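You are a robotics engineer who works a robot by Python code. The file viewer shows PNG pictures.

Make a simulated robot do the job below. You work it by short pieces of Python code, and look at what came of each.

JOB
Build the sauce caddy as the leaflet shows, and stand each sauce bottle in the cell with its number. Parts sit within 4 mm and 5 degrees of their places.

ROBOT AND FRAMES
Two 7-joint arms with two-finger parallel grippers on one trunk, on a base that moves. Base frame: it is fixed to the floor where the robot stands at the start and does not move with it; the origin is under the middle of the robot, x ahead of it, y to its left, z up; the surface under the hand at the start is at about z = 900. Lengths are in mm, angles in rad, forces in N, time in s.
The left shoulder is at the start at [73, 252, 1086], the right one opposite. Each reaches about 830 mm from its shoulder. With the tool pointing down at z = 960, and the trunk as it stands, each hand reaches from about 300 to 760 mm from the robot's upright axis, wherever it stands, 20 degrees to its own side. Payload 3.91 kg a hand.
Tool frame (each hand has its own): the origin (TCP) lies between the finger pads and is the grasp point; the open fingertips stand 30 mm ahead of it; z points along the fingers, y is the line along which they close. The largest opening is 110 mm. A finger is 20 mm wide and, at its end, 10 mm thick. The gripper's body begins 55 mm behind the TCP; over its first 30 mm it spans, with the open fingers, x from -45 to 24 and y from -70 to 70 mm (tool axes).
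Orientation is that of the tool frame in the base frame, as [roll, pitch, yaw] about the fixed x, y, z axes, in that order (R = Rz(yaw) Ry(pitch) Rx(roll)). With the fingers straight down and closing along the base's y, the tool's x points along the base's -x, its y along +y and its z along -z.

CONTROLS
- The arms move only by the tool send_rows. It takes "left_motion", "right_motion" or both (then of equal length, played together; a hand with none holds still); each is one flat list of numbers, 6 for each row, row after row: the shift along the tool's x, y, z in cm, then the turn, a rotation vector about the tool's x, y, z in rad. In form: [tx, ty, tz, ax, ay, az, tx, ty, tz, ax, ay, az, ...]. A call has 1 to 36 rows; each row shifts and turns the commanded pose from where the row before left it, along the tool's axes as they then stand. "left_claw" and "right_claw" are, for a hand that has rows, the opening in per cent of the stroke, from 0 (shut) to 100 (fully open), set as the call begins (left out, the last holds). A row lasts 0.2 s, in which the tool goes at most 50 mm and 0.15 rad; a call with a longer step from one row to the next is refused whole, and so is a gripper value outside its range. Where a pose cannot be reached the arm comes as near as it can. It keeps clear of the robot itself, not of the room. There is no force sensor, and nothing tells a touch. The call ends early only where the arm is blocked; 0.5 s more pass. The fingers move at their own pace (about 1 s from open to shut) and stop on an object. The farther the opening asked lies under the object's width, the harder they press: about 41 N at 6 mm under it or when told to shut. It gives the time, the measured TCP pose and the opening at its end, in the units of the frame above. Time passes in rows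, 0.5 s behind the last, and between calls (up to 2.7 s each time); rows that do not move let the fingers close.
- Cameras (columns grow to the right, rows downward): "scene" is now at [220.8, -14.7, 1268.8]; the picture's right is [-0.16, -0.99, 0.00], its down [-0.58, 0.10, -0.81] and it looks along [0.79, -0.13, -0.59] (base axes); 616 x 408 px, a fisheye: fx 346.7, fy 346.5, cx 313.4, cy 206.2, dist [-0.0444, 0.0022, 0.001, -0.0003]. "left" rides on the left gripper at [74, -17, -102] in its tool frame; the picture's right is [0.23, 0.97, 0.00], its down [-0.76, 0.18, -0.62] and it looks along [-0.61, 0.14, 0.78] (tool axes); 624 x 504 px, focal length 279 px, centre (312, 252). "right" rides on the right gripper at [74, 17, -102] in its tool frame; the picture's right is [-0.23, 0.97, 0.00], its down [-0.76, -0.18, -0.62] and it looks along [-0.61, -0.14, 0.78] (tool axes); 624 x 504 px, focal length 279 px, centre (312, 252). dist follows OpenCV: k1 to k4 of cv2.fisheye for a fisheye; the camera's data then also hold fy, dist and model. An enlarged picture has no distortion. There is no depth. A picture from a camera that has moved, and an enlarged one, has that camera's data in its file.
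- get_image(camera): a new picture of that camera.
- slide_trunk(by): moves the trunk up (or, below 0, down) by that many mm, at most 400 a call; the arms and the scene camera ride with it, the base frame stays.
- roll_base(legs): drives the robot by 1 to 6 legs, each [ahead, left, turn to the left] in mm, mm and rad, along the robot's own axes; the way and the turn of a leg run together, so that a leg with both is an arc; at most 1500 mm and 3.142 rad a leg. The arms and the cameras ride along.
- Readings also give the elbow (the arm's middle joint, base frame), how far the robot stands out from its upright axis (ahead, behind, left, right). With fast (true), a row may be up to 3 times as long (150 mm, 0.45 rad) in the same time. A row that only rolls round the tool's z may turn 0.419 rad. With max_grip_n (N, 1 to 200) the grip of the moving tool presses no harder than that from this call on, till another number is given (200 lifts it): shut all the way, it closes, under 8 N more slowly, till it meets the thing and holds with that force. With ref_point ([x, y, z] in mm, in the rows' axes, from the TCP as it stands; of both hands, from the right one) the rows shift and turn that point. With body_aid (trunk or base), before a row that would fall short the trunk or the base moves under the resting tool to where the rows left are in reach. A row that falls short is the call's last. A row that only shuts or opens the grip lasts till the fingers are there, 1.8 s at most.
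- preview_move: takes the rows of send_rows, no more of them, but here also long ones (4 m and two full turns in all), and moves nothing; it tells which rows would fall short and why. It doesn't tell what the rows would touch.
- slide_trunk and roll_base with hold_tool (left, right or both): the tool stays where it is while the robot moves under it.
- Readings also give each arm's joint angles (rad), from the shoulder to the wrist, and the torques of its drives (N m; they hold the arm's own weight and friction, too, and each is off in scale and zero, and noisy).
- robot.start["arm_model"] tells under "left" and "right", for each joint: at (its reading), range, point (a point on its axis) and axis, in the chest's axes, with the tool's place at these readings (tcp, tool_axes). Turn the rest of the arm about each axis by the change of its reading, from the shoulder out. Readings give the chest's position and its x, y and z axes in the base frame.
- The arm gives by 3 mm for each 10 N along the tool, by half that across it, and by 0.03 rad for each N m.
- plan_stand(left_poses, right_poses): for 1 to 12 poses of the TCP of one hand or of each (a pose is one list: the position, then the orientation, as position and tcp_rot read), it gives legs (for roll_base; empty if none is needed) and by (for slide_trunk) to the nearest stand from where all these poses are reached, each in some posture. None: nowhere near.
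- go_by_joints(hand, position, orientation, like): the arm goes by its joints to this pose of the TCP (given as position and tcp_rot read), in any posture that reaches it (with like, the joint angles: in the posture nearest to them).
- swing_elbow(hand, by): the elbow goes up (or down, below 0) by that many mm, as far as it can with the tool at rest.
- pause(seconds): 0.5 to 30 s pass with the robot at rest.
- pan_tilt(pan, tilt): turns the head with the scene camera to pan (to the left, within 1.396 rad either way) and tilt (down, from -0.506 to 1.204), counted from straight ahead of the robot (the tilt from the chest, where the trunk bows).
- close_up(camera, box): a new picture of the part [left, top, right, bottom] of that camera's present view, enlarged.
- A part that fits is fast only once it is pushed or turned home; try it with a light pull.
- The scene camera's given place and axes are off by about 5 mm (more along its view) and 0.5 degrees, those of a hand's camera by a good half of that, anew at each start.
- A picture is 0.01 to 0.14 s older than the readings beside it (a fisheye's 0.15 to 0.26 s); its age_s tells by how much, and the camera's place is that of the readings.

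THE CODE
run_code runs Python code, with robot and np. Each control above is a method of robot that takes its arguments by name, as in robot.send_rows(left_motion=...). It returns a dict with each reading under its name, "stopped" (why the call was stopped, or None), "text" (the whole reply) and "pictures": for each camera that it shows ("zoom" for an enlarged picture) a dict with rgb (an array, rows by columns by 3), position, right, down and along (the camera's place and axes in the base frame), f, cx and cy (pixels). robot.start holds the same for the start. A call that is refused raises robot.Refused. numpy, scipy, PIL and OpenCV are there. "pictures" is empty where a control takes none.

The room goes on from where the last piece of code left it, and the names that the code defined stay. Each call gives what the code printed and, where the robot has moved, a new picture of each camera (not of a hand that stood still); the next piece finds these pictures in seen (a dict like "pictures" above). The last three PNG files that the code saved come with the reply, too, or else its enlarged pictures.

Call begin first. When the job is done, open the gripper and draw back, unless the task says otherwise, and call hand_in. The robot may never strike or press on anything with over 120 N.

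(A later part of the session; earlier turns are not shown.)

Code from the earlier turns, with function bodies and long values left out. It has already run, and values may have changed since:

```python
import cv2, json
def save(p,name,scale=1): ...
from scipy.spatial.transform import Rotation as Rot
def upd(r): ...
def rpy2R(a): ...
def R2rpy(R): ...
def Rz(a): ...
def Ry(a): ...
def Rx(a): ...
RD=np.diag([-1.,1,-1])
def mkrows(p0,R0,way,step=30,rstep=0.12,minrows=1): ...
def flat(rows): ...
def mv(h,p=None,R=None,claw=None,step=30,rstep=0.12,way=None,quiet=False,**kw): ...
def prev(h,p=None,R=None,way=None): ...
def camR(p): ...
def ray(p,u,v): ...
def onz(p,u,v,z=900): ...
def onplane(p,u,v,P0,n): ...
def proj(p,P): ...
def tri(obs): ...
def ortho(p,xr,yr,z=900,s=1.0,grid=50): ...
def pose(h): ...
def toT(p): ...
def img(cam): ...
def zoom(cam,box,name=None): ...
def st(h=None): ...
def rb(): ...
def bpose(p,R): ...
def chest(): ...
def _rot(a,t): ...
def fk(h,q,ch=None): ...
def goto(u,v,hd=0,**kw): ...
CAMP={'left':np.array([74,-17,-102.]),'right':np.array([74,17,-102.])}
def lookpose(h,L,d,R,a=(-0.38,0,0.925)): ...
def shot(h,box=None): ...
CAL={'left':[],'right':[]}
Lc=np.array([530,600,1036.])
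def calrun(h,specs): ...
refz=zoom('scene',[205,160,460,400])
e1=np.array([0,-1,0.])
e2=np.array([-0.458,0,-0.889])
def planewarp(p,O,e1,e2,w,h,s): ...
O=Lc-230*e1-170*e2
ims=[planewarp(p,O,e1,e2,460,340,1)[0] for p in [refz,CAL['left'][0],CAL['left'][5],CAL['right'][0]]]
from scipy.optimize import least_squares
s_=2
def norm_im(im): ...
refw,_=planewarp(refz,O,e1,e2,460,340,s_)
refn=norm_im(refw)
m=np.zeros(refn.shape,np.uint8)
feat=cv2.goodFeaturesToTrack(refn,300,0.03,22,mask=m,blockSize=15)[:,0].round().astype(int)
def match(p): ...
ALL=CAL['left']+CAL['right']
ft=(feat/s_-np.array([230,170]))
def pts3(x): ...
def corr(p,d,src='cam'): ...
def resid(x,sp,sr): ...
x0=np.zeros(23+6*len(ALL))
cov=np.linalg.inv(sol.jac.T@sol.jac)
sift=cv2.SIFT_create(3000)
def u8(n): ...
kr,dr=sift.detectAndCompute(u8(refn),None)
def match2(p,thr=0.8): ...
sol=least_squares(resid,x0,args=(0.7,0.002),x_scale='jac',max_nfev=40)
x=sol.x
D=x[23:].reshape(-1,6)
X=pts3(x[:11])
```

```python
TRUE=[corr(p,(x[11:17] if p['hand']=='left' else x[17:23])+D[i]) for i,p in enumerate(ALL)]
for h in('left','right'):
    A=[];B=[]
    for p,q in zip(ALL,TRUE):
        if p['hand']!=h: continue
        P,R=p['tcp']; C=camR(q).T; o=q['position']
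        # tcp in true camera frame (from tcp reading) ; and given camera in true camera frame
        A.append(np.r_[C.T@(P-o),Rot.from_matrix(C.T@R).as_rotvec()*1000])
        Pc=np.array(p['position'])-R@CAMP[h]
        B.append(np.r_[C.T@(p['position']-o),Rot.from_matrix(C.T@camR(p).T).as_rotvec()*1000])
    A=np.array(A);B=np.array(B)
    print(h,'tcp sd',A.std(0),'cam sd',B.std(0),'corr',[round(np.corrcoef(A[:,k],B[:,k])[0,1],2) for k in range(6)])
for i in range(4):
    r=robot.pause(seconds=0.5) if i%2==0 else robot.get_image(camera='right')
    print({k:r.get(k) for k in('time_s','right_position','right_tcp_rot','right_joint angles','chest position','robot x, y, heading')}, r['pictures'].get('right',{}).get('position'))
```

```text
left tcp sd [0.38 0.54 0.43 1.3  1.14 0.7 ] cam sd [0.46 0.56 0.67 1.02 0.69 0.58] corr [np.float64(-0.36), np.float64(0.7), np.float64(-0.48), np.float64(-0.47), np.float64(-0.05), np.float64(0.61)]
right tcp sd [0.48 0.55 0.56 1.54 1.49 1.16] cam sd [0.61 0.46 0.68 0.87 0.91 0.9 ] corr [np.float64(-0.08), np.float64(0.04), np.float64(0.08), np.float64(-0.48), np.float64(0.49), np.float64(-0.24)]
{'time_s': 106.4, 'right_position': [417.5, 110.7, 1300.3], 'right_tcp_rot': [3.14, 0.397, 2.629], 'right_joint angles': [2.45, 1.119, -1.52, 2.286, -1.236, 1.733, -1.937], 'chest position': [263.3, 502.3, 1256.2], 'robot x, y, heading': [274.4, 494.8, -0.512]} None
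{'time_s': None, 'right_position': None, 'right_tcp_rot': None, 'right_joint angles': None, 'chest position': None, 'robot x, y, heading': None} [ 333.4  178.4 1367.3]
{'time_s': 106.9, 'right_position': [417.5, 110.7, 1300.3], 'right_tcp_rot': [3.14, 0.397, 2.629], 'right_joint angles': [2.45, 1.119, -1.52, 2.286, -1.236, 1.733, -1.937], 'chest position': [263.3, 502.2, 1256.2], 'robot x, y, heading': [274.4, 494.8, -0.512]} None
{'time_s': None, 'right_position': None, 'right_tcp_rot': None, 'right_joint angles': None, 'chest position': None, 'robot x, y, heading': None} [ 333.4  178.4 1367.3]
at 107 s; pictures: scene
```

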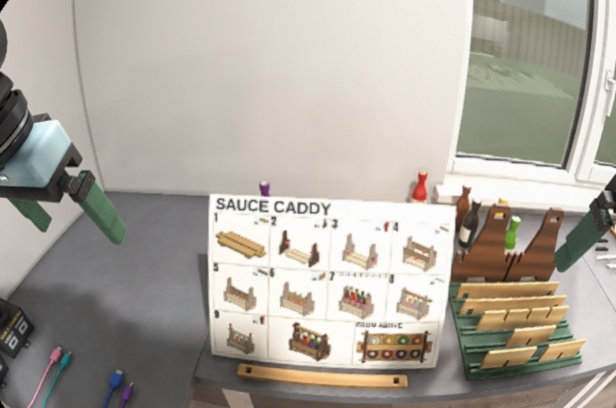

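```python
NOM={}
for h in('left','right'):
    Cs=[Rot.from_matrix(p['tcp'][1].T@camR(p).T) for p in CAL[h]]
    ps=[p['tcp'][1].T@(p['position']-p['tcp'][0]) for p in CAL[h]]
    print(h,np.mean(ps,0),Rot.concatenate(Cs).mean().as_matrix().T.round(4).tolist())
    NOM[h]=(np.mean(ps,0),Rot.concatenate(Cs).mean().as_matrix())
# symmetric nominal
M=np.diag([1,-1,1.]); Mx=np.diag([-1,1,1.])
pn=(NOM['left'][0]+M@NOM['right'][0])/2
Cn=Rot.from_matrix([NOM['left'][1],M@NOM['right'][1]@Mx]).mean().as_matrix()
NOM={'left':(pn,Cn),'right':(M@pn,M@Cn@Mx)}; print(pn)
def fuse(p):
    """best tool pose from tcp reading + camera reading"""
    pc,Cc=NOM[p['hand']]; P1,R1=p['tcp']
    R2=Rot.from_matrix(camR(p).T@Cc.T).as_matrix()
    R=Rot.from_matrix([R1,R2]).mean(weights=[0.35,0.65]).as_matrix()
    P2=np.array(p['position'])-R@pc
    return 0.55*P1+0.45*P2,R
def applycam(p,he):
    P,R=fuse(p); pc,Cc=NOM[p['hand']]
    q=dict(p); q['position']=P+R@(pc+he[:3]); C=R@Rot.from_rotvec(he[3:6]).as_matrix()@Cc
    q['right'],q['down'],q['along']=C.T; q['tool']=(P,R)
    return q
for p in ALL: p['f0']=applycam(p,np.zeros(6))
def resid2(x):
    X=pts3(x[:11]); out=[]
    for i,p in enumerate(ALL):
        he=x[11:17] if p['hand']=='left' else x[17:23]
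        d=x[23+6*i:29+6*i]; P,R=p['f0']['tool']; pc,Cc=NOM[p['hand']]
        R=R@Rot.from_rotvec(d[3:]).as_matrix(); P=P+d[:3]
        C=R@Rot.from_rotvec(he[3:6]).as_matrix()@Cc
        q=dict(p,position=P+R@(pc+he[:3]),right=C[:,0],down=C[:,1],along=C[:,2])
        idx=list(p['m']); e=(proj(q,X[idx])-np.array([p['m'][k] for k in idx])).ravel()/0.15
        out.append(e/np.sqrt(1+(e/2)**2)); out.append(d[:3]/0.4); out.append(d[3:]/0.0009)
    out.append(x[11:14]/2.5);out.append(x[17:20]/2.5)
    return np.concatenate(out)
x1=np.zeros_like(x); x1[:11]=x[:11]
sol2=least_squares(resid2,x1,x_scale='jac',max_nfev=30); y=sol2.x
print('left',y[11:14],y[14:17]*1000,'right',y[17:20],y[20:23]*1000)
D2=y[23:].reshape(-1,6); print('per-picture sd',D2[:,:3].std(0),D2[:,3:].std(0)*1000)
cov=np.linalg.inv(sol2.jac.T@sol2.jac); print('sd',np.sqrt(np.diag(cov))[11:23]*np.array([1,1,1,1e3,1e3,1e3]*2))
HE={'left':y[11:17].copy(),'right':y[17:23].copy()}
_shot=shot
def shot(h,box=None): return applycam(_shot(h,box),HE[h])
FT={}
for h in('left','right'):
    ims=[]
    for sg in(-1,1):
        p=shot(h); P,R=p['tool']; c=proj(p,P+R@np.array([0,sg*58,22]))
        z=shot(h,[c[0]-52,c[1]-42,c[0]+52,c[1]+42]); FT[h,sg]=z
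        im=z['rgb'].copy()
        for xx in(-10,10):
            for yy in(55,65):
                a=proj(z,P+R@np.array([xx,sg*yy,30])); b=proj(z,P+R@np.array([xx,sg*yy,0])); cv2.line(im,tuple(int(round(t)) for t in a),tuple(int(round(t)) for t in b),(255,0,0),1)
        ims.append(im)
    save(np.hstack(ims),h+'.png')
```

```text
left [  72.85  -17.25 -103.23] [[0.227, 0.9739, -0.0003], [-0.7616, 0.1774, -0.6234], [-0.607, 0.1418, 0.7819]]
right [  74.02   17.32 -102.88] [[-0.2273, 0.9738, 0.0002], [-0.7614, -0.1776, -0.6234], [-0.6071, -0.1419, 0.7819]]
[  73.44  -17.28 -103.05]
left [-0.4   1.68  2.  ] [-2.55 -0.81 -0.21] right [-3.89  0.68  4.27] [-1.43 -1.89 -3.26]
per-picture sd [0.34 0.32 0.44] [0.72 0.54 0.63]
sd [0.34 0.2  0.68 0.43 0.42 0.63 0.34 0.2  0.68 0.43 0.42 0.63]
at 107 s; pictures: left.png, right.png
```

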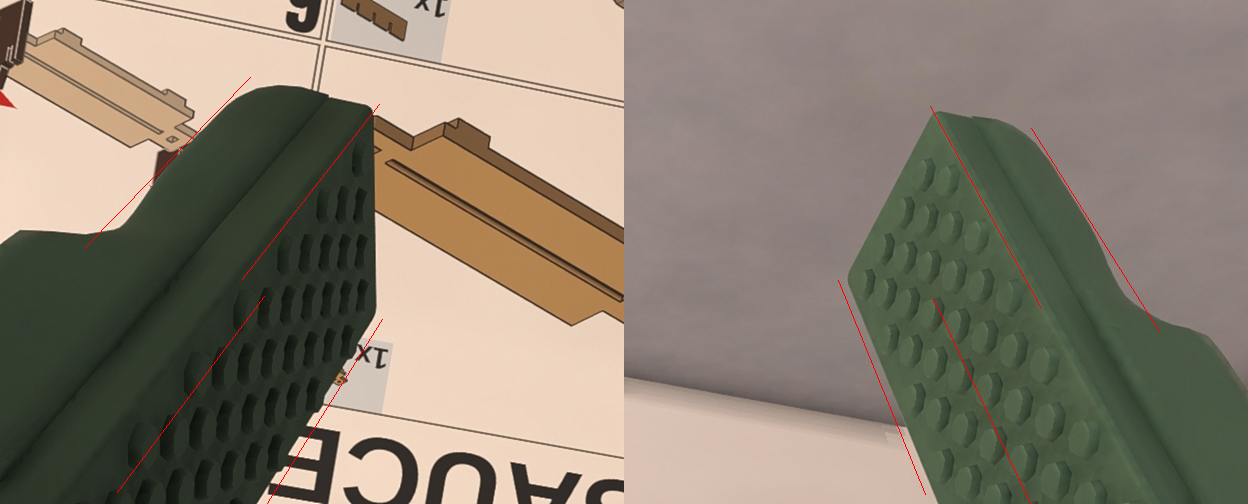

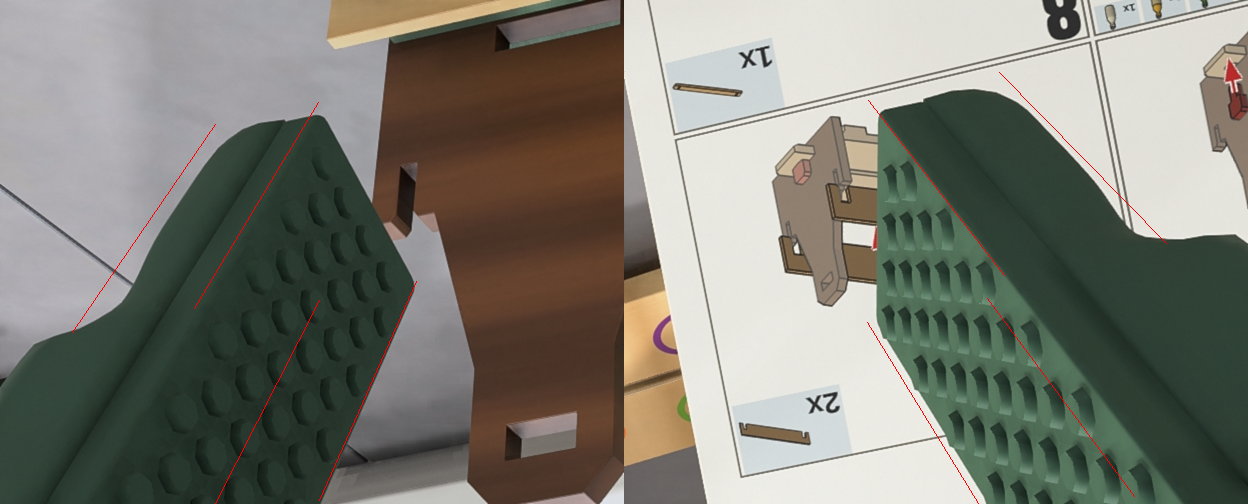

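```python
X=pts3(y[:11])
c0=X.mean(0); U,Sv,Vt=np.linalg.svd(X-c0); nrm=Vt[2]*np.sign(-Vt[2][0]); E1=np.cross(np.array([0,0,1.]),nrm); E1/=np.linalg.norm(E1); E1*=np.sign(-E1[1]); E2=np.cross(E1,nrm); E2*=np.sign(-E2[2])
print(c0,nrm,E1,E2)
R=RD@Ry(-0.9); Lp=c0+E1*135+E2*100
P=lookpose('right',Lp,230,R); print(P,(P-c0)@nrm,prev('right',P,R))
mv('right',P,R)
p=shot('right'); c=proj(p,Lp); z=shot('right',[c[0]-112,c[1]-90,c[0]+112,c[1]+90])
w,_=planewarp(z,Lp-E1*90-E2*55,E1,E2,180,110,6); save(w,'a.png')
```

```text
[ 514.84  585.04 1034.2 ] [-0.87 -0.02  0.5 ] [ 0.02 -1.    0.  ] [-0.5  -0.01 -0.87]
[ 372.78  431.92 1006.  ] 111.83883011340046 right hand would fall short: row 2, 3, 4, 5, 6 (row 2: joint 4 at its end (1 is at the shoulder); short by 8.0 mm and 0.017 rad; another posture of the arm reaches the last pose; with body_aid the robot looks for a place from which the rows are in reach)
right [ 331.6  340.8 1209.6] x [-0.851, 0.002, -0.524] z [0.524, 0.005, -0.851] w 110.1 q [2.19, 1.06, -1.62, 2.5, -1.66, 1.53, -1.69] el [ 167.   36. 1348.]
Traceback (most recent call last):
  File "code23", line 8, in <module>
    p=shot('right'); c=proj(p,Lp); z=shot('right',[c[0]-112,c[1]-90,c[0]+112,c[1]+90])
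                                     ~~~~^^^^^^^^^^^^^^^^^^^^^^^^^^^^^^^^^^^^^^^^^^^^^
  File "code22", line 45, in shot
    def shot(h,box=None): return applycam(_shot(h,box),HE[h])
                                          ~~~~~^^^^^^^
  File "code17", line 6, in shot
    r=robot.close_up(camera=h,box=[float(b) for b in box]) if box is not None else robot.get_image(camera=h)
      ~~~~~~~~~~~~~~^^^^^^^^^^^^^^^^^^^^^^^^^^^^^^^^^^^^^^
Refused: -31.075695407034516 is not a number from 0 to 504
at 108 s; pictures: scene, right
```

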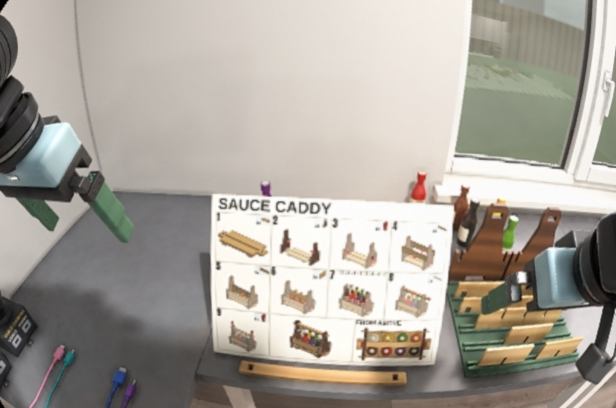

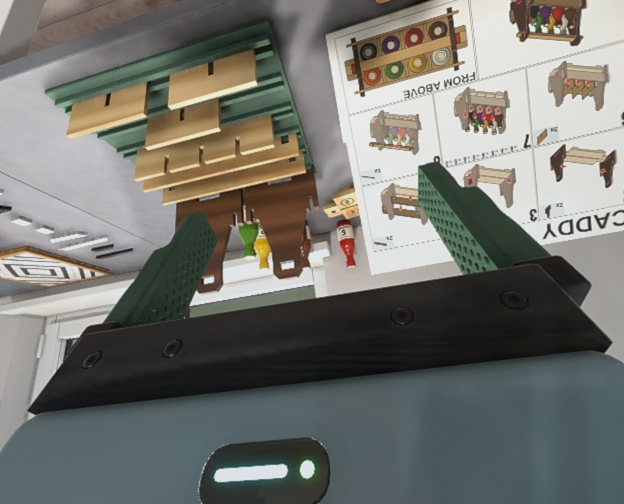

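```python
def zat(h,Pw,half,p=None):
    if p is None: p=shot(h) if h!='scene' else img('scene')
    c=proj(p,Pw); W,H=(624,504) if h!='scene' else (616,408)
    hw=half; hh=half*504/624 if h!='scene' else half
    cx=np.clip(c[0],hw,W-hw); cy=np.clip(c[1],hh,H-hh)
    b=[cx-hw,cy-hh,cx+hw,cy+hh]
    return shot(h,b) if h!='scene' else zoom('scene',b)
_mv=mv
def mv(h,p=None,R=None,check=True,**kw):
    if check:
        t=prev(h,p,R,kw.get('way'))
        if not t.startswith('every'): raise RuntimeError(t)
    return _mv(h,p,R,**kw)
z=zat('right',Lp,80)
w,_=planewarp(z,Lp-E1*90-E2*45,E1,E2,180,100,6); save(w,'a.png')
```

```text
at 108 s; pictures: a.png
```

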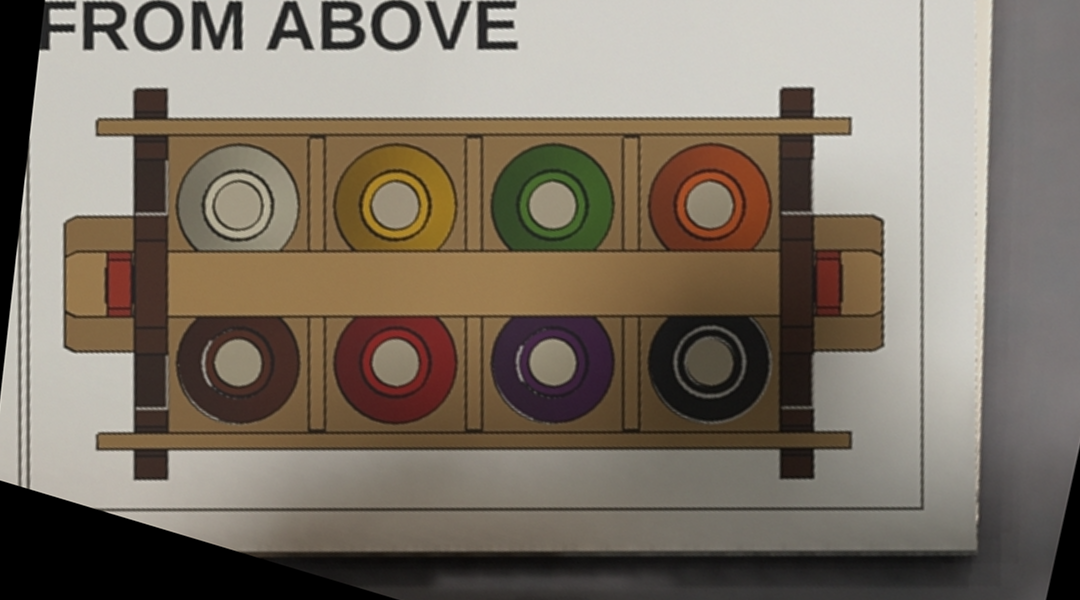

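```python
mv('right',[310,300,1290],RD@Ry(-0.4))
goto(40,230)
V={}
def look(h,L,d,yaw,pit,roll=0):
    R=Rz(yaw)@RD@Ry(-pit)@Rot.from_rotvec(roll*np.array([-0.38,0,0.925])).as_matrix()
    P=lookpose(h,L,d,R); return P,R
for nm,(L,d,yaw,pit) in dict(a=([660,170,1010],330,0,0.7),b=([660,170,1010],350,0.6,0.6)).items():
    P,R=look('right',L,d,yaw,pit); print(P)
    mv('right',P,R)
    p=shot('right'); V[nm]=[p]+[zat('right',Pw,hf,p) for Pw,hf in [([665,245,1020],115),([665,95,1020],115),([600,100,950],110),([600,240,950],110)]]
save(np.hstack([V['a'][1]['rgb'][::-1,::-1],V['a'][2]['rgb'][::-1,::-1]]),'a.png')
save(np.hstack([V['b'][1]['rgb'][::-1,::-1],V['b'][2]['rgb'][::-1,::-1]]),'b.png')
```

```text
right [ 310.   301.3 1287.1] x [-0.92, -0.004, -0.392] z [0.392, -0.002, -0.92] w 110.1 q [2.4, 1.13, -1.53, 2.33, -1.28, 1.71, -1.93] el [ 130.   26. 1364.]
robot uv [ -0.4 565.8] head -0.005 chest [ -18.  567. 1260.] out [334.0, 280.0, 605.0, 604.0] trunk [-510.0, 4.0]
robot uv [ 40.3 233.1] head 0.009 chest [  26.  232. 1260.] out [334.0, 280.0, 603.0, 606.0] trunk [-511.0, 4.0]
[ 489.75  153.   1132.34]
right [ 488.6  155.  1133.2] x [-0.767, 0.004, -0.641] z [0.641, -0.008, -0.767] w 110.1 q [1.99, 0.49, -1.81, 2.13, -2.11, 1.43, -1.41] el [ 341. -146. 1343.]
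[ 526.07   57.78 1159.7 ]
right [ 527.2   57.5 1158.7] x [-0.673, -0.468, -0.573] z [0.468, 0.331, -0.82] w 110.1 q [2.02, 0.92, -1.78, 2.0, -1.69, 0.99, -2.58] el [ 266. -264. 1322.]
at 117 s; pictures: scene, right, left, a.png, b.png
```

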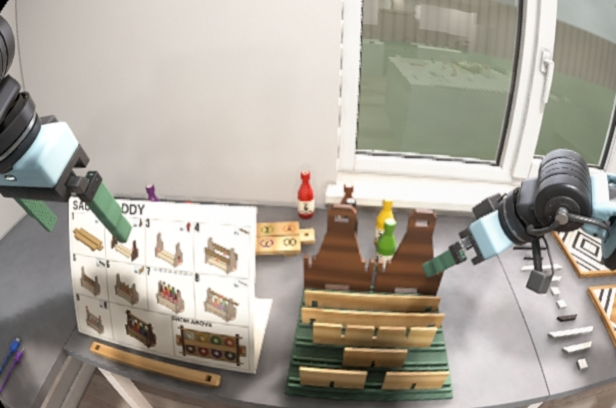

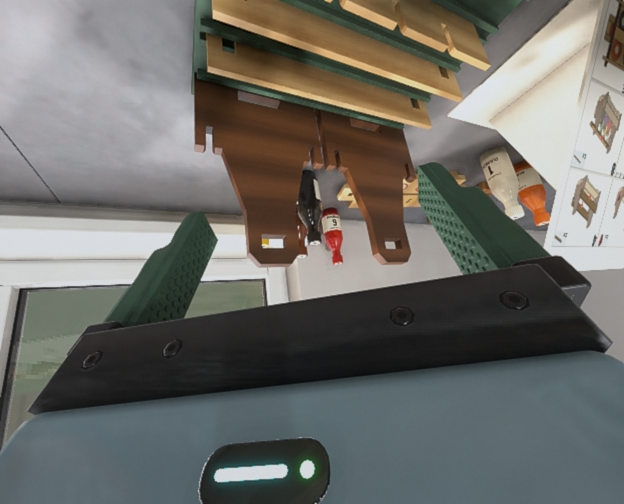

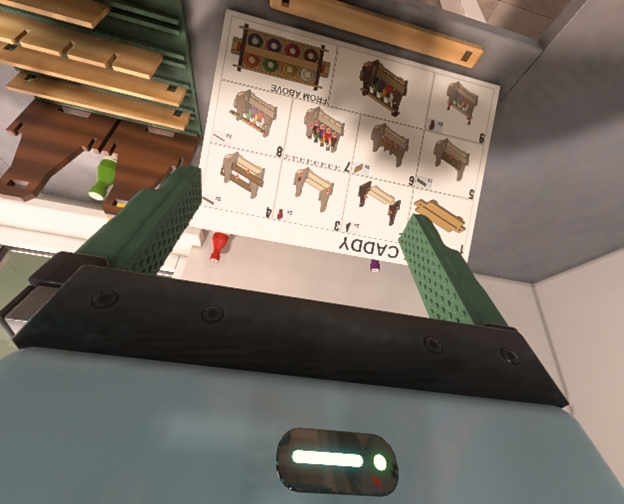

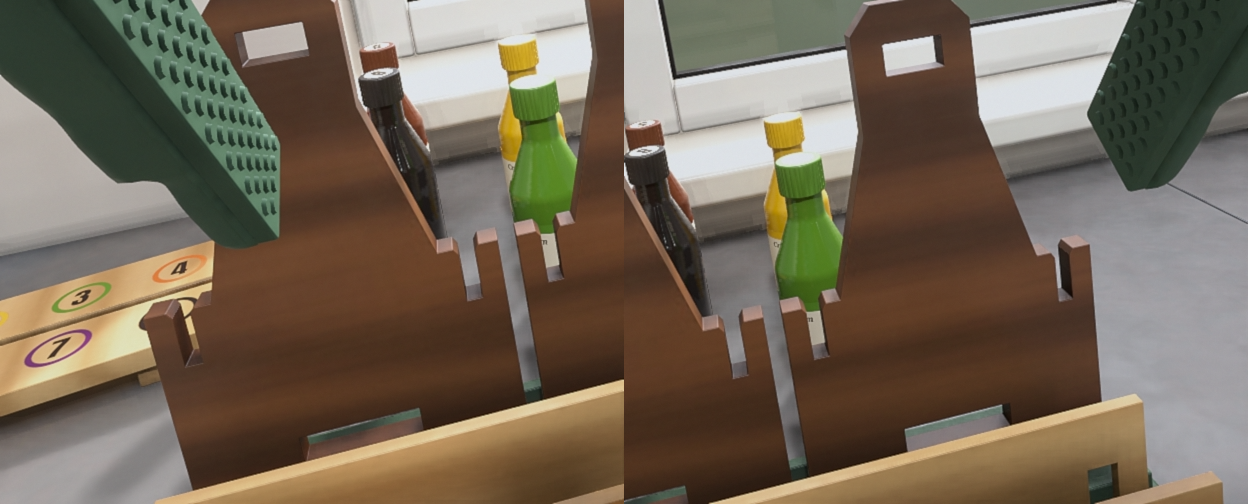

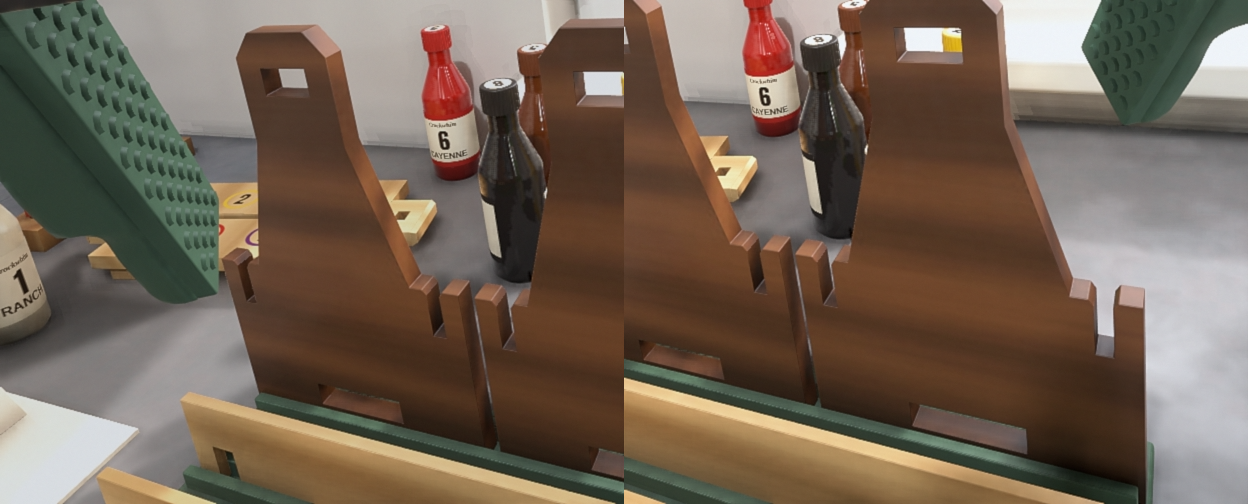

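```python
def F(p,x,y): return (p,623-(x%624),503-y)
for a,b in [((308,436),(320,384)),((420,409),(401,404)),((467,301),(433,336))]:
    print(tri([F(V['a'][1],*a),F(V['b'][1],*b)]))
for a,b in [((905,430),(913,402)),((1011,403),(1027,429)),((883,44),(897,26)),((943,65),(963,65))]:
    print(tri([F(V['a'][2],*a),F(V['b'][2],*b)]))
def gridim(w,s,a0,b0,da,db,step=10):
    im=w.copy(); ov=w.copy(); H,W=w.shape[:2]
    for k in range(-2000,2000,step):
        c=(k-a0)*da*s
        if 0<=c<W:
            cv2.line(ov,(int(round(c)),0),(int(round(c)),H),(0,255,255),1)
            if k%(2*step)==0: 
                for t in(im,ov): cv2.putText(t,str(k),(int(c)+1,10),0,0.35,(255,0,0),1)
        c=(k-b0)*db*s
        if 0<=c<H:
            cv2.line(ov,(0,int(round(c))),(W,int(round(c))),(0,255,255),1)
            if k%(2*step)==0:
                for t in(im,ov): cv2.putText(t,str(k),(1,int(c)-1),0,0.35,(255,0,0),1)
    return cv2.addWeighted(im,0.75,ov,0.25,0)
def front(p,u,vr,zr,s,step=10):
    w,_=planewarp(p,np.array([u,vr[1],zr[1]],float),np.array([0,-1.,0]),np.array([0,0,-1.]),vr[1]-vr[0],zr[1]-zr[0],s)
    return gridim(w,s,vr[1],zr[1],-1,-1,step)
def top(p,z,ur,vr,s,step=10):
    w,_=planewarp(p,np.array([ur[1],vr[1],z],float),np.array([0,-1.,0]),np.array([-1.,0,0]),vr[1]-vr[0],ur[1]-ur[0],s)
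    return gridim(w,s,vr[1],ur[1],-1,-1,step)
```

```text
(array([668.44, 264.  , 935.69]), array([0.2, 0.2]))
(array([672.73, 217.32, 931.27]), array([0.7, 0.7]))
(array([671.09, 188.75, 978.58]), array([0.4, 0.4]))
(array([674.71, 116.7 , 930.86]), array([0.3, 0.3]))
(array([672.13,  65.7 , 933.33]), array([0.1, 0.1]))
(array([ 673.93,  103.79, 1110.55]), array([0.3, 0.3]))
(array([ 672.12,   79.61, 1097.17]), array([0.9, 0.9]))
at 117 s; pictures: none, as the robot has not moved
```

```python
save(np.hstack([front(V['a'][2],672.5,[10,175],[900,1130],3.5),front(V['b'][2],672.5,[10,175],[900,1130],3.5)]),'a.png')
for nm,(L,d,yaw,pit) in dict(c=([540,170,940],330,0.5,0.25),d=([540,170,940],320,0,0.3),e=([540,170,940],330,-0.4,0.0)).items():
    P,R=look('right',L,d,yaw,pit); print(P)
    mv('right',P,R)
    p=shot('right'); V[nm]=[p]+[zat('right',Pw,hf,p) for Pw,hf in [([520,100,940],120),([520,240,940],120),([610,100,950],100),([610,240,950],100)]]
save(np.hstack([V['d'][2]['rgb'][::-1,::-1],V['d'][1]['rgb'][::-1,::-1]]),'b.png')
save(np.hstack([V['c'][2]['rgb'][::-1,::-1],V['c'][1]['rgb'][::-1,::-1]]),'c.png')
```

```text
[ 460.32  107.1  1124.21]
right [ 462.3  107.  1123.7] x [-0.852, -0.465, -0.243] z [0.216, 0.11, -0.97] w 110.1 q [2.06, 0.67, -1.83, 2.02, -1.52, 1.26, -2.3] el [ 315. -200. 1347.]
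[ 437.2   153.   1111.27]
right [ 435.3  152.7 1111.4] x [-0.957, 0.002, -0.29] z [0.29, 0.001, -0.957] w 110.1 q [2.09, 0.48, -1.87, 2.08, -1.63, 1.31, -1.54] el [ 339. -146. 1363.]
[ 486.04  174.36 1143.25]
right [ 486.8  173.6 1143.6] x [-0.922, 0.388, -0.005] z [0.003, -0.005, -1.0] w 110.1 q [2.06, 0.35, -1.8, 1.62, -1.25, 1.46, -1.52] el [ 356. -106. 1359.]
at 122 s; pictures: scene, right, a.png, b.png, c.png
```

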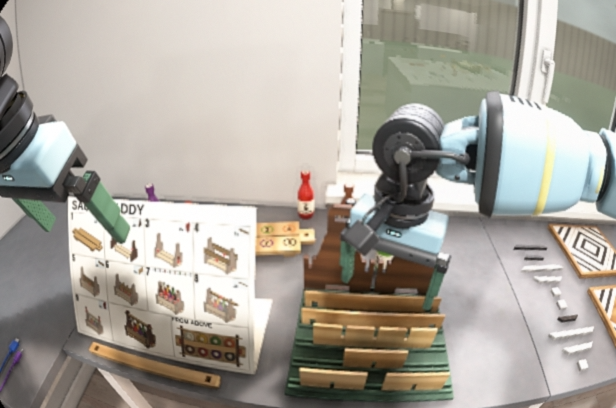

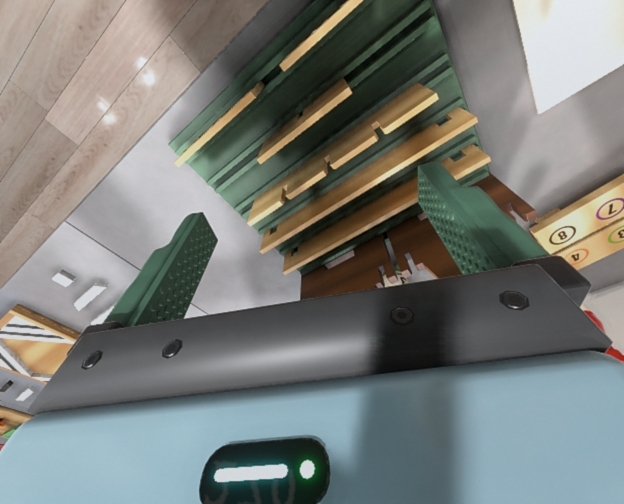

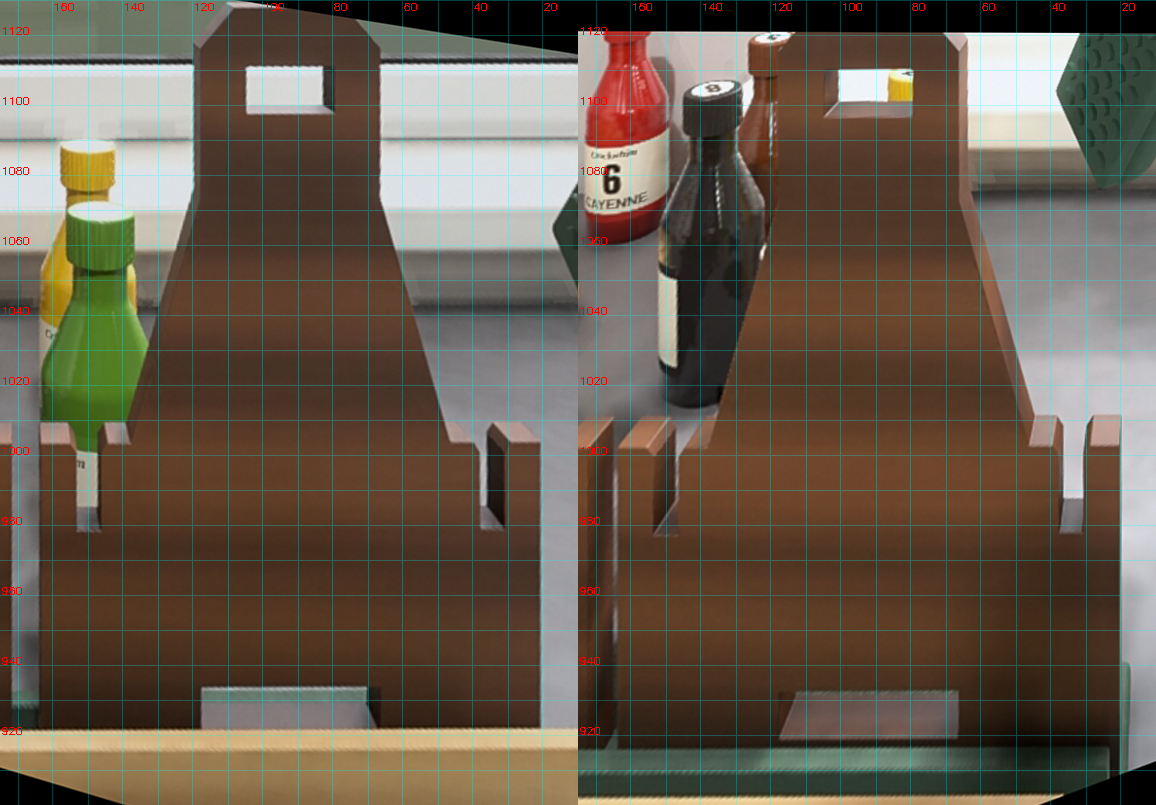

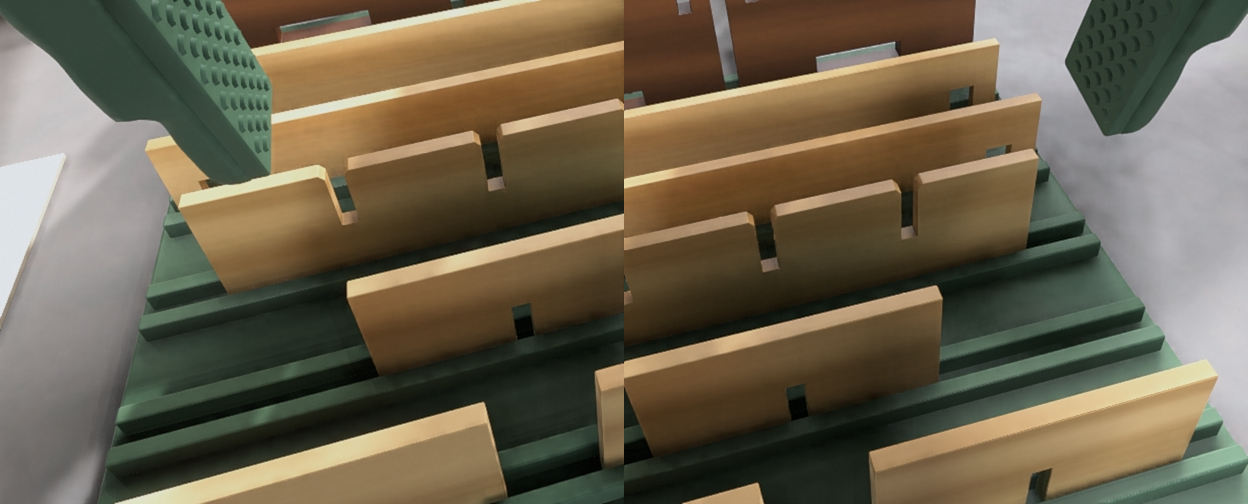

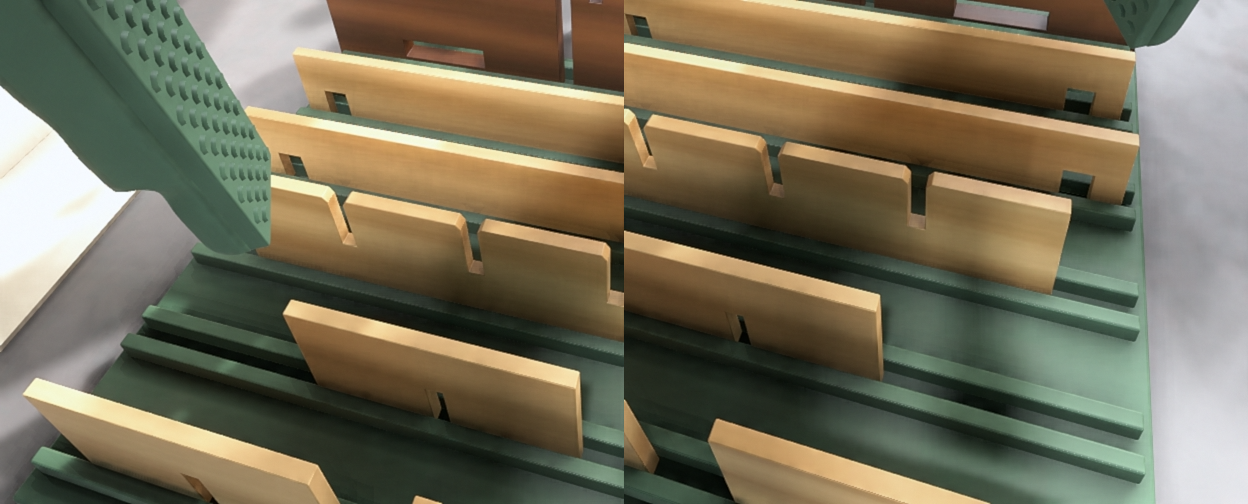

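```python
from scipy.ndimage import map_coordinates, gaussian_filter
def prism(loops,ax,t0,t1): return dict(loops=[np.array(l,float) for l in loops],ax=ax,t=(t0,t1))
def rect(a0,a1,b0,b1): return [(a0,b0),(a1,b0),(a1,b1),(a0,b1)]
def sym(half): return list(half)+[(-a,b) for a,b in half[::-1] if a!=0]
def emb(ax,ab,t):
    ab=np.atleast_2d(ab); P=np.zeros((len(ab),3)); P[:,ax[0]]=ab[:,0];P[:,ax[1]]=ab[:,1];P[:,ax[2]]=t; return P
def edges(model):
    A=[];B=[]
    for pr in model:
        for l in pr['loops']:
            a=emb(pr['ax'],l,pr['t'][0]);b=emb(pr['ax'],l,pr['t'][1])
            A+=[a,b,a];B+=[np.roll(a,-1,0),np.roll(b,-1,0),b]
    return np.vstack(A),np.vstack(B)
def pmask(pr,er=0.25):
    if 'mask' not in pr:
        k=8; lo=pr['loops'][0].min(0)-2; hi=pr['loops'][0].max(0)+2
        m=np.zeros((int((hi[1]-lo[1])*k)+1,int((hi[0]-lo[0])*k)+1),np.uint8)
        for i,l in enumerate(pr['loops']): cv2.fillPoly(m,[np.round((l-lo)*k).astype(np.int32)],1 if i==0 else 0)
        pr['mask']=(cv2.erode(m,np.ones((5,5),np.uint8)),lo,hi,k)
    return pr['mask']
def occluded(model,P,o,er=0.2):
    occ=np.zeros(len(P),bool); d=o-P
    for pr in model:
        m,lo,hi,k=pmask(pr); ax=list(pr['ax'])
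        L=np.r_[lo,pr['t'][0]+er];H=np.r_[hi,pr['t'][1]-er]
        Pp=P[:,ax];dp=d[:,ax]; dp=np.where(np.abs(dp)<1e-9,1e-9,dp)
        s0=(L-Pp)/dp;s1=(H-Pp)/dp
        a=np.maximum(np.minimum(s0,s1).max(1),0);b=np.minimum(np.maximum(s0,s1).min(1),1)
        ok=np.where(b>a)[0]
        if len(ok)==0: continue
        s=a[ok,None]+(b-a)[ok,None]*np.r_[0,.005,.01,.02,.035,np.linspace(0.05,1,25)]
        q=Pp[ok,None,:2]+s[...,None]*dp[ok,None,:2]
        i=np.clip(np.round((q-lo)*k).astype(int),0,[m.shape[1]-1,m.shape[0]-1])
        occ[ok]|=m[i[...,1],i[...,0]].any(1)
    return occ
def gripmodel(w):
    ms=[prism([[(sg*w/2,31),(sg*(w/2+11),31),(sg*(w/2+12),5),(sg*(w/2+18),-5),(sg*(w/2+20),-56),(sg*w/2,-56)]],(1,2,0),-11.5,11.5) for sg in(-1,1)]
    return ms+[prism([rect(-72,72,-140,-54)],(1,2,0),-45,25.5)]
_GM={}
def grip(w):
    k=round(w*2)/2
    if k not in _GM: _GM[k]=gripmodel(k)
    return _GM[k]
def T_(P,R): return (np.array(P,float),np.array(R,float))
def tf(T,P): return np.asarray(P)@T[1].T+T[0]
def itf(T,P): return (np.asarray(P)-T[0])@T[1]
def tmul(A,B): return (A[0]+A[1]@B[0],A[1]@B[1])
def tinv(A): return (-A[1].T@A[0],A[1].T)
def rv(v): return Rot.from_rotvec(v).as_matrix()
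def samples(model,ds=2.0,marg=0.8):
    A,B=edges(model); L=np.linalg.norm(B-A,axis=1); I=[];Tt=[]
    for i,l in enumerate(L):
        if l<2*marg+0.3: continue
        n=max(1,int((l-2*marg)/ds)); n=min(n,int(12+l/6)); I+=[i]*n; Tt+=list((marg+(np.arange(n)+.5)/n*(l-2*marg))/l)
    return np.array(I),np.array(Tt)
def visible(p,Pw,occs):
    o=np.array(p['position']); uv=proj(p,Pw); H,W=p['rgb'].shape[:2]
    ok=np.isfinite(uv).all(1); ok[ok]&=(uv[ok,0]>3)&(uv[ok,0]<W-4)&(uv[ok,1]>3)&(uv[ok,1]<H-4)
    oc=list(occs)
    if 'tool' in p: oc.append((grip(p['w']),p['tool']))
    for m,T in oc:
        idx=np.where(ok)[0]
        if len(idx): ok[idx]&=~occluded(m,itf(T,Pw[idx]),itf(T,o))
    return ok
def lin(p):
    if 'lg' not in p: p['lg']=gaussian_filter(np.sqrt(p['rgb'].astype(np.float32)+10)*10,(0.6,0.6,0))
    return p['lg']
def findedge(p,uv,tn,rad,thr=1.2):
    nr=np.stack([-tn[:,1],tn[:,0]],1); s=np.arange(-rad-1,rad+1.01,0.5); g=lin(p); prof=0
    for t in(-2,-1,0,1,2):
        q=uv[:,None]+s[None,:,None]*nr[:,None]+t*tn[:,None]
        prof=prof+np.stack([map_coordinates(g[...,c],[q[...,1],q[...,0]],order=1,mode='nearest') for c in range(3)],-1)/5
    gr=np.linalg.norm(prof[:,2:]-prof[:,:-2],axis=2)/1.73; s=s[1:-1]
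    pk=np.zeros_like(gr,bool); pk[:,1:-1]=(gr[:,1:-1]>=gr[:,2:])&(gr[:,1:-1]>gr[:,:-2])&(gr[:,1:-1]>thr)
    sc=np.where(pk,np.sqrt(np.minimum(gr,12))*np.exp(-0.5*(s/(0.7*rad))**2),0); j=np.clip(sc.argmax(1),1,len(s)-2); ii=np.arange(len(uv))
    ok=sc.max(1)>0
    a,b,c=gr[ii,j-1],gr[ii,j],gr[ii,j+1]; off=s[j]+0.5*np.clip(0.5*(a-c)/np.minimum(a-2*b+c,-1e-6),-1,1)
    return uv+off[:,None]*nr,nr,ok,b
def pert(p,d):
    """camera moved by tool noise d (6)"""
    q=dict(p); c=p['tool'][0] if 'tool' in p else np.array(p['position']); R=rv(d[3:])
    q['position']=c+R@(np.array(p['position'])-c)+d[:3]
    for k in('right','down','along'): q[k]=R@p[k]
    if 'tool' in p: q['tool']=(c+d[:3],R@p['tool'][1])
    return q
def fit(fn,x0,sig,views,occs=(),rads=(3,2,1.2,0.8,0.6),sp=0.4,sr=0.0009,ds=2.0,verbose=True,thr=1.2):
    """fn(x)-> list of (model,T[,mask fn]); views: list of groups (pictures sharing one camera pose); rads in mm"""
    x0=np.array(x0,float); sig=np.array(sig,float); n=len(x0); z=np.zeros(n+6*len(views))
    def unpack(z): return x0+z[:n]*sig,z[n:].reshape(-1,6)*np.array([[sp]*3+[sr]*3 if 'tool' in g[0] else [5]*3+[0.009]*3 for g in views])
    parts=fn(x0); SM=[samples(pt[0],ds) for pt in parts]
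    def pts(parts):
        out=[];tg=[]
        for pt,(I,t) in zip(parts,SM):
            A,B=edges(pt[0]); out.append(tf(pt[1],A[I]+(B-A)[I]*t[:,None])); tg.append((B-A)[I]@pt[1][1].T)
        tg=np.vstack(tg); return np.vstack(out),tg/np.linalg.norm(tg,axis=1)[:,None]
    use=np.concatenate([pt[2](itf(pt[1],pts([pt])[0]) if False else (lambda A,B,I,t:A[I]+(B-A)[I]*t[:,None])(*edges(pt[0]),*sm)) if len(pt)>2 else np.ones(len(sm[0]),bool) for pt,sm in zip(parts,SM)])
    for rad in rads:
        x,D=unpack(z); parts=fn(x); Pw,tg=pts(parts); obs=[]
        for gi,g in enumerate(views):
            for p in g:
                q=pert(p,D[gi]); ok=visible(q,Pw,[(pt[0],pt[1]) for pt in parts]+list(occs))&use; idx=np.where(ok)[0]
                if len(idx)==0: continue
                uv=proj(q,Pw[idx]); t2=proj(q,Pw[idx]+0.5*tg[idx])-uv; ln=np.linalg.norm(t2,axis=1)
                ppm=p['f']/np.linalg.norm(Pw[idx]-q['position'],axis=1); k=ln>0.12*ppm
                if k.sum()==0: continue
                idx=idx[k];uv=uv[k];t2=t2[k]/ln[k,None];ppm=ppm[k]
                m,nr,ok,gv=findedge(p,uv,t2,max(1.5,np.round(rad*np.median(ppm)*2)/2),thr)
                obs.append((gi,p,idx[ok],m[ok],nr[ok],ppm[ok],np.minimum(gv[ok]/6,1)**0.5,len(idx)))
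        def raw(z):
            x,D=unpack(z); Pw,_=pts(fn(x)); return np.concatenate([((proj(pert(p,D[gi]),Pw[idx])-m)*nr).sum(1)/ppm for gi,p,idx,m,nr,ppm,w,_ in obs])
        w0=np.concatenate([o[6] for o in obs]); e=raw(z)
        J=np.stack([(raw(z+1e-3*np.eye(len(z))[k])-e)/1e-3 for k in range(len(z))],1); dz=np.zeros_like(z); c=max(0.15,rad/3)
        for it in range(12):
            r_=e+J@dz; W=w0**2/(1+(r_/c)**2)**2/0.4**2
            Hh=J.T@(J*W[:,None])+np.eye(len(z)); dz=-np.linalg.solve(Hh,J.T@(W*e)+z)
        z=z+dz
    r_=raw(z); x,D=unpack(z); sd=np.sqrt(np.diag(np.linalg.inv(Hh)))[:n]*sig
    if verbose: print('fit: n',len(r_),'of',sum(o[7] for o in obs),'inl(<.25mm)',round(np.mean(np.abs(r_)<0.25),2),'med',round(np.median(np.abs(r_)),3),'cam shifts',np.abs(D[:,:3]).max().round(2))
    return x,sd,[[pert(p,D[gi]) for p in g] for gi,g in enumerate(views)]
def overlay(p,parts,occs=(),col=(0,255,255),flip=None,ds=1.5):
    im=p['rgb'].copy()
    for pt in parts:
        A,B=edges(pt[0]); P=np.vstack([a+(b-a)*np.linspace(0,1,int(np.linalg.norm(b-a)/ds)+2)[:,None] for a,b in zip(A,B)]); Pw=tf(pt[1],P)
        ok=visible(p,Pw,[(q[0],q[1]) for q in parts]+list(occs)); uv=np.round(proj(p,Pw[ok])).astype(int)
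        im[uv[:,1],uv[:,0]]=col
    if flip is None: flip='tool' in p
    return im[::-1,::-1] if flip else im
def m_panel(d):
    W,zs,nw,nc,nb,sw,zn,kw,H,ch,mw,m0,m1,hw,h0,h1,t=d
    half=[(W/2,0),(W/2,zs),(nc+nw/2+1.5,zs),(nc+nw/2,zs-2.5),(nc+nw/2,nb),(nc-nw/2,nb),(nc-nw/2,zs-2.5),(nc-nw/2-1.5,zs),(sw,zs),(kw/2,zn),(kw/2,H-ch),(kw/2-ch,H)]
    return [prism([sym(half),rect(-mw/2,mw/2,m0,m1),rect(-hw/2,hw/2,h0,h1)],(1,2,0),-t/2,t/2)]
dP=np.array([142,97,7,57,72,46,166,52,221,10,51.3,12.7,26,25.3,191,204.3,12])
def fn(x): 
    m=m_panel(x[:17]); mk=lambda P:P[:,2]>12
    return [(m,T_(x[17:20],rv(x[20:23])),mk),(m,T_([x[23],x[24],x[19]],rv(x[25:28])),mk)]
x0=np.r_[dP,678.5,93,906,0,0,0,678.5,243,0,0,0]; sig=np.r_[[1.5]*16,0.5,2,2,0.01,.005,.02,.02,2,3,.005,.02,.02]
x,sd,vw=fit(fn,x0,sig,[V['a'][1:3],V['b'][1:3],V['d'][3:5]])
print(x[:17]);print(sd[:17]);print(x[17:].round(3).tolist())
save(np.hstack([overlay(vw[0][1],fn(x)),overlay(vw[1][0],fn(x))]),'a.png')
```

```text
fit: n 3514 of 3698 inl(<.25mm) 0.78 med 0.094 cam shifts 0.43
[143.19  96.75   7.07  57.77  72.18  45.84 167.04  51.49 221.55  10.83  51.46  13.43  27.19  25.46 190.94 204.6   11.32]
[0.27 0.37 0.04 0.11 0.42 0.1  0.34 0.12 0.25 0.18 0.14 0.52 0.49 0.13 0.26 0.25 0.06]
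[678.304, 92.041, 906.0, -0.0, 0.001, 0.006, 677.432, 243.458, 0.0, 0.001, 0.003]
at 122 s; pictures: a.png
```

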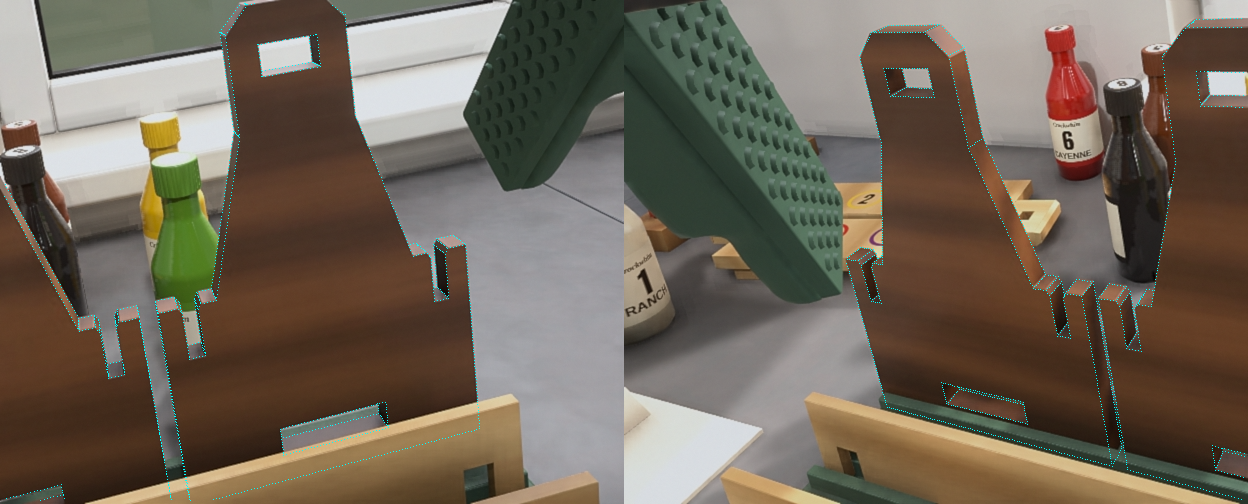

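```python
dP=x[:17].copy(); PANEL=m_panel(dP); TP=[fn(x)[0][1],fn(x)[1][1]]
for a,b in [((998,46),(1135,61)),((1041,103),(1139,146)),((1037,160),(1071,210)),((942,298),(880,308))]:
    print(tri([F(V['d'][1],*a),F(V['c'][1],*b)]))
print(tri([F(V['d'][1],873,472),F(V['c'][1],709,440)]), tri([F(V['d'][2],487,420),F(V['c'][2],308,484)]),tri([F(V['d'][2],349,297),F(V['c'][2],284,314)]))
```

```text
(array([623.08,  28.4 , 955.29]), array([0.2, 0.2]))
(array([575.39,  28.  , 955.49]), array([0., 0.]))
(array([529.55,  54.37, 970.09]), array([0.4, 0.4]))
(array([482.24, 111.73, 965.34]), array([0.1, 0.1]))
(array([433.4 , 149.93, 966.81]), array([0.5, 0.5])) (array([432.88, 181.62, 968.92]), array([0.5, 0.5])) (array([479.24, 219.21, 967.74]), array([0.4, 0.4]))
at 122 s; pictures: none, as the robot has not moved
```

```python
def m_slat(d):
    L,H,nc,nw,nh,t=d
    half=[(L/2,H),(L/2,0),(nc+nw/2+1.5,0),(nc+nw/2,2.5),(nc+nw/2,nh),(nc-nw/2,nh),(nc-nw/2,2.5),(nc-nw/2-1.5,0)]
    return [prism([sym(half)],(1,2,0),-t/2,t/2)]
def m_long(d):
    L,H,pc,nw,nb,t=d
    half=[(L/2,0),(L/2,H),(pc+nw/2+1.5,H),(pc+nw/2,H-2.5),(pc+nw/2,nb),(pc-nw/2,nb),(pc-nw/2,H-2.5),(pc-nw/2-1.5,H),(nw/2+1.5,H),(nw/2,H-2.5),(nw/2,nb)]
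    return [prism([sym(half)],(1,2,0),-t/2,t/2)]
def m_cross(d):
    L,H,nw,nh,t=d
    half=[(nw/2,nh),(nw/2,2.5),(nw/2+1.5,0),(L/2,0),(L/2,H)]
    return [prism([sym(half)],(1,2,0),-t/2,t/2)]
def m_rack(us,zt=916.5):
    return [prism([rect(u+sg*7.5-3,u+sg*7.5+3,900,zt)],(0,2,1),24,312) for u in us for sg in(-1,1)]
RACK=[(m_rack([436.5,484,532,579,627]),T_([0,0,0],np.eye(3)))]
def fn(x):
    ms=m_slat(x[:6]);ml=m_long(x[6:12]);mc=m_cross(x[12:17]); mk=lambda P:P[:,2]>13
    q=x[17:].reshape(6,4)
    return [(m,T_([a[0],a[1],906],rv([0,a[2],a[3]])),mk) for m,a in zip([ms,ms,ml,mc,mc,mc],q)]
x0=np.r_[276,49.5,118,13,25,6, 222,64,57.5,7,38,6, 107,61,7,32,6, 626,166,0,0, 578.5,166,0,0, 532,166,0,0, 484,165.5,0,0, 436,96,0,0, 436,235,0,0]
sig=np.r_[2,1,1,1,2,.3, 2,1,1,1,3,.3, 2,1,1,3,.3, [2,2,.03,.01]*6]
vs=[V['c'][1:],V['d'][1:],V['e'][1:],V['a'][3:],V['b'][3:]]
x,sd,vw=fit(fn,x0,sig,vs,occs=RACK,rads=(3,3,2,1.2,0.8,0.6))
print(x[:6],x[6:12],x[12:17]);print(x[17:].reshape(6,4).round(3).tolist())
save(np.hstack([overlay(vw[1][1],fn(x),RACK),overlay(vw[0][0],fn(x),RACK)]),'a.png')
```

```text
fit: n 7882 of 7952 inl(<.25mm) 0.92 med 0.061 cam shifts 1.13
[277.1   51.25 119.02  13.14  26.7    5.99] [223.78  66.36  57.86   6.83  36.07   5.86] [107.7   61.41   6.71  32.03   5.84]
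[[623.896, 167.243, -0.005, 0.007], [576.817, 166.983, -0.0, 0.007], [529.768, 166.736, 0.001, 0.006], [482.737, 166.526, 0.005, 0.006], [436.159, 96.452, 0.007, 0.006], [435.39, 236.054, 0.005, 0.006]]
at 122 s; pictures: a.png
```

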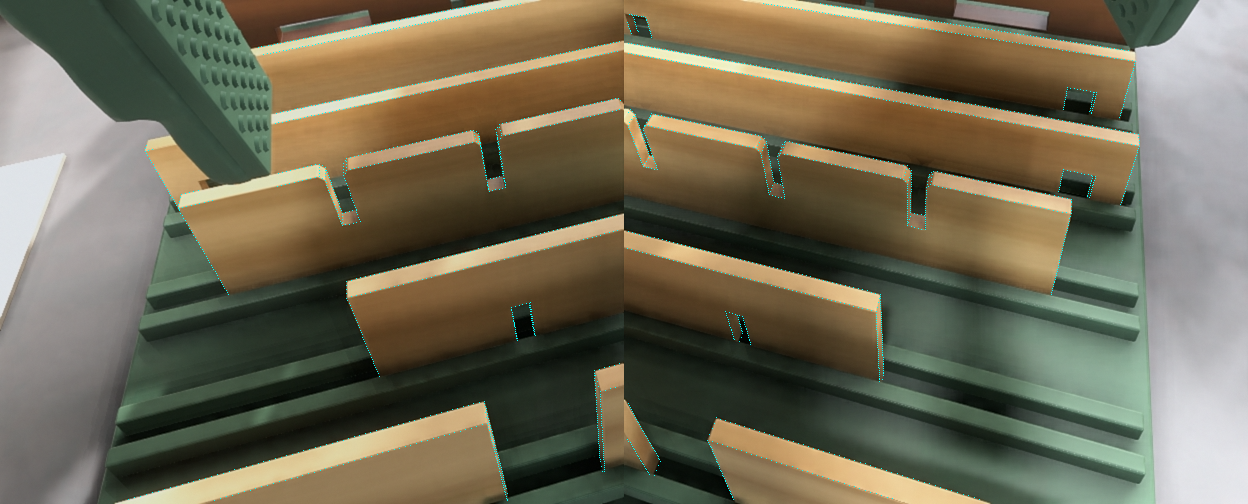

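```python
dS=x[:6].copy();dL=x[6:12].copy();dC=x[12:17].copy(); RK=x[17:].reshape(6,4).copy()
ZB=907.3
dS=np.array([277.1,50,119,13.3,25.4,6]); dL=np.array([223.8,65,57.9,7,34.8,6]); dC=np.array([107.8,60,7,30.7,6])
dP=np.array([143.3,95.4,7,57.8,70.9,45.8,165.7,51.6,220.2,10.8,51.5,12.1,25.9,25.5,189.6,203.3,11.7])
PANEL=m_panel(dP);SLAT=m_slat(dS);LONG=m_long(dL);CROSS=m_cross(dC)
TP=[(T[0]+[0,0,1.3],T[1]) for T in TP]
TR=[T_([a[0],a[1],ZB],rv([0,a[2],a[3]])) for a in RK]
mv('right',[450,100,1270],RD@Ry(-0.2))
mv('left',[400,400,1300],Rz(-1.2)@RD,claw=100)
upd(robot.pan_tilt(pan=0.3,tilt=0.3))
sz=zat('scene',pose('left')[0]+[0,0,70],125)
P,R=pose('left')
w,_=planewarp(sz,P+R@np.array([130,0,-270]),R@np.array([-1,0,0.]),R@np.array([0,0,1.]),240,320,2.5)
save(gridim(w,2.5,130,-270,-1,1,10),'a.png')
```

```text
right [ 449.1   99.4 1268.6] x [-0.98, -0.002, -0.198] z [0.198, 0.006, -0.98] w 110.1 q [2.26, 0.62, -1.65, 1.87, -1.25, 1.6, -1.9] el [ 296. -184. 1406.]
left [ 398.1  397.9 1300.9] x [-0.365, 0.931, -0.002] z [0.005, -0.0, -1.0] w 110.0 q [2.23, 0.67, -1.48, 1.86, 2.09, -1.83, 0.07] el [ 286.  673. 1399.]
at 128 s; pictures: scene, right, left, a.png
```

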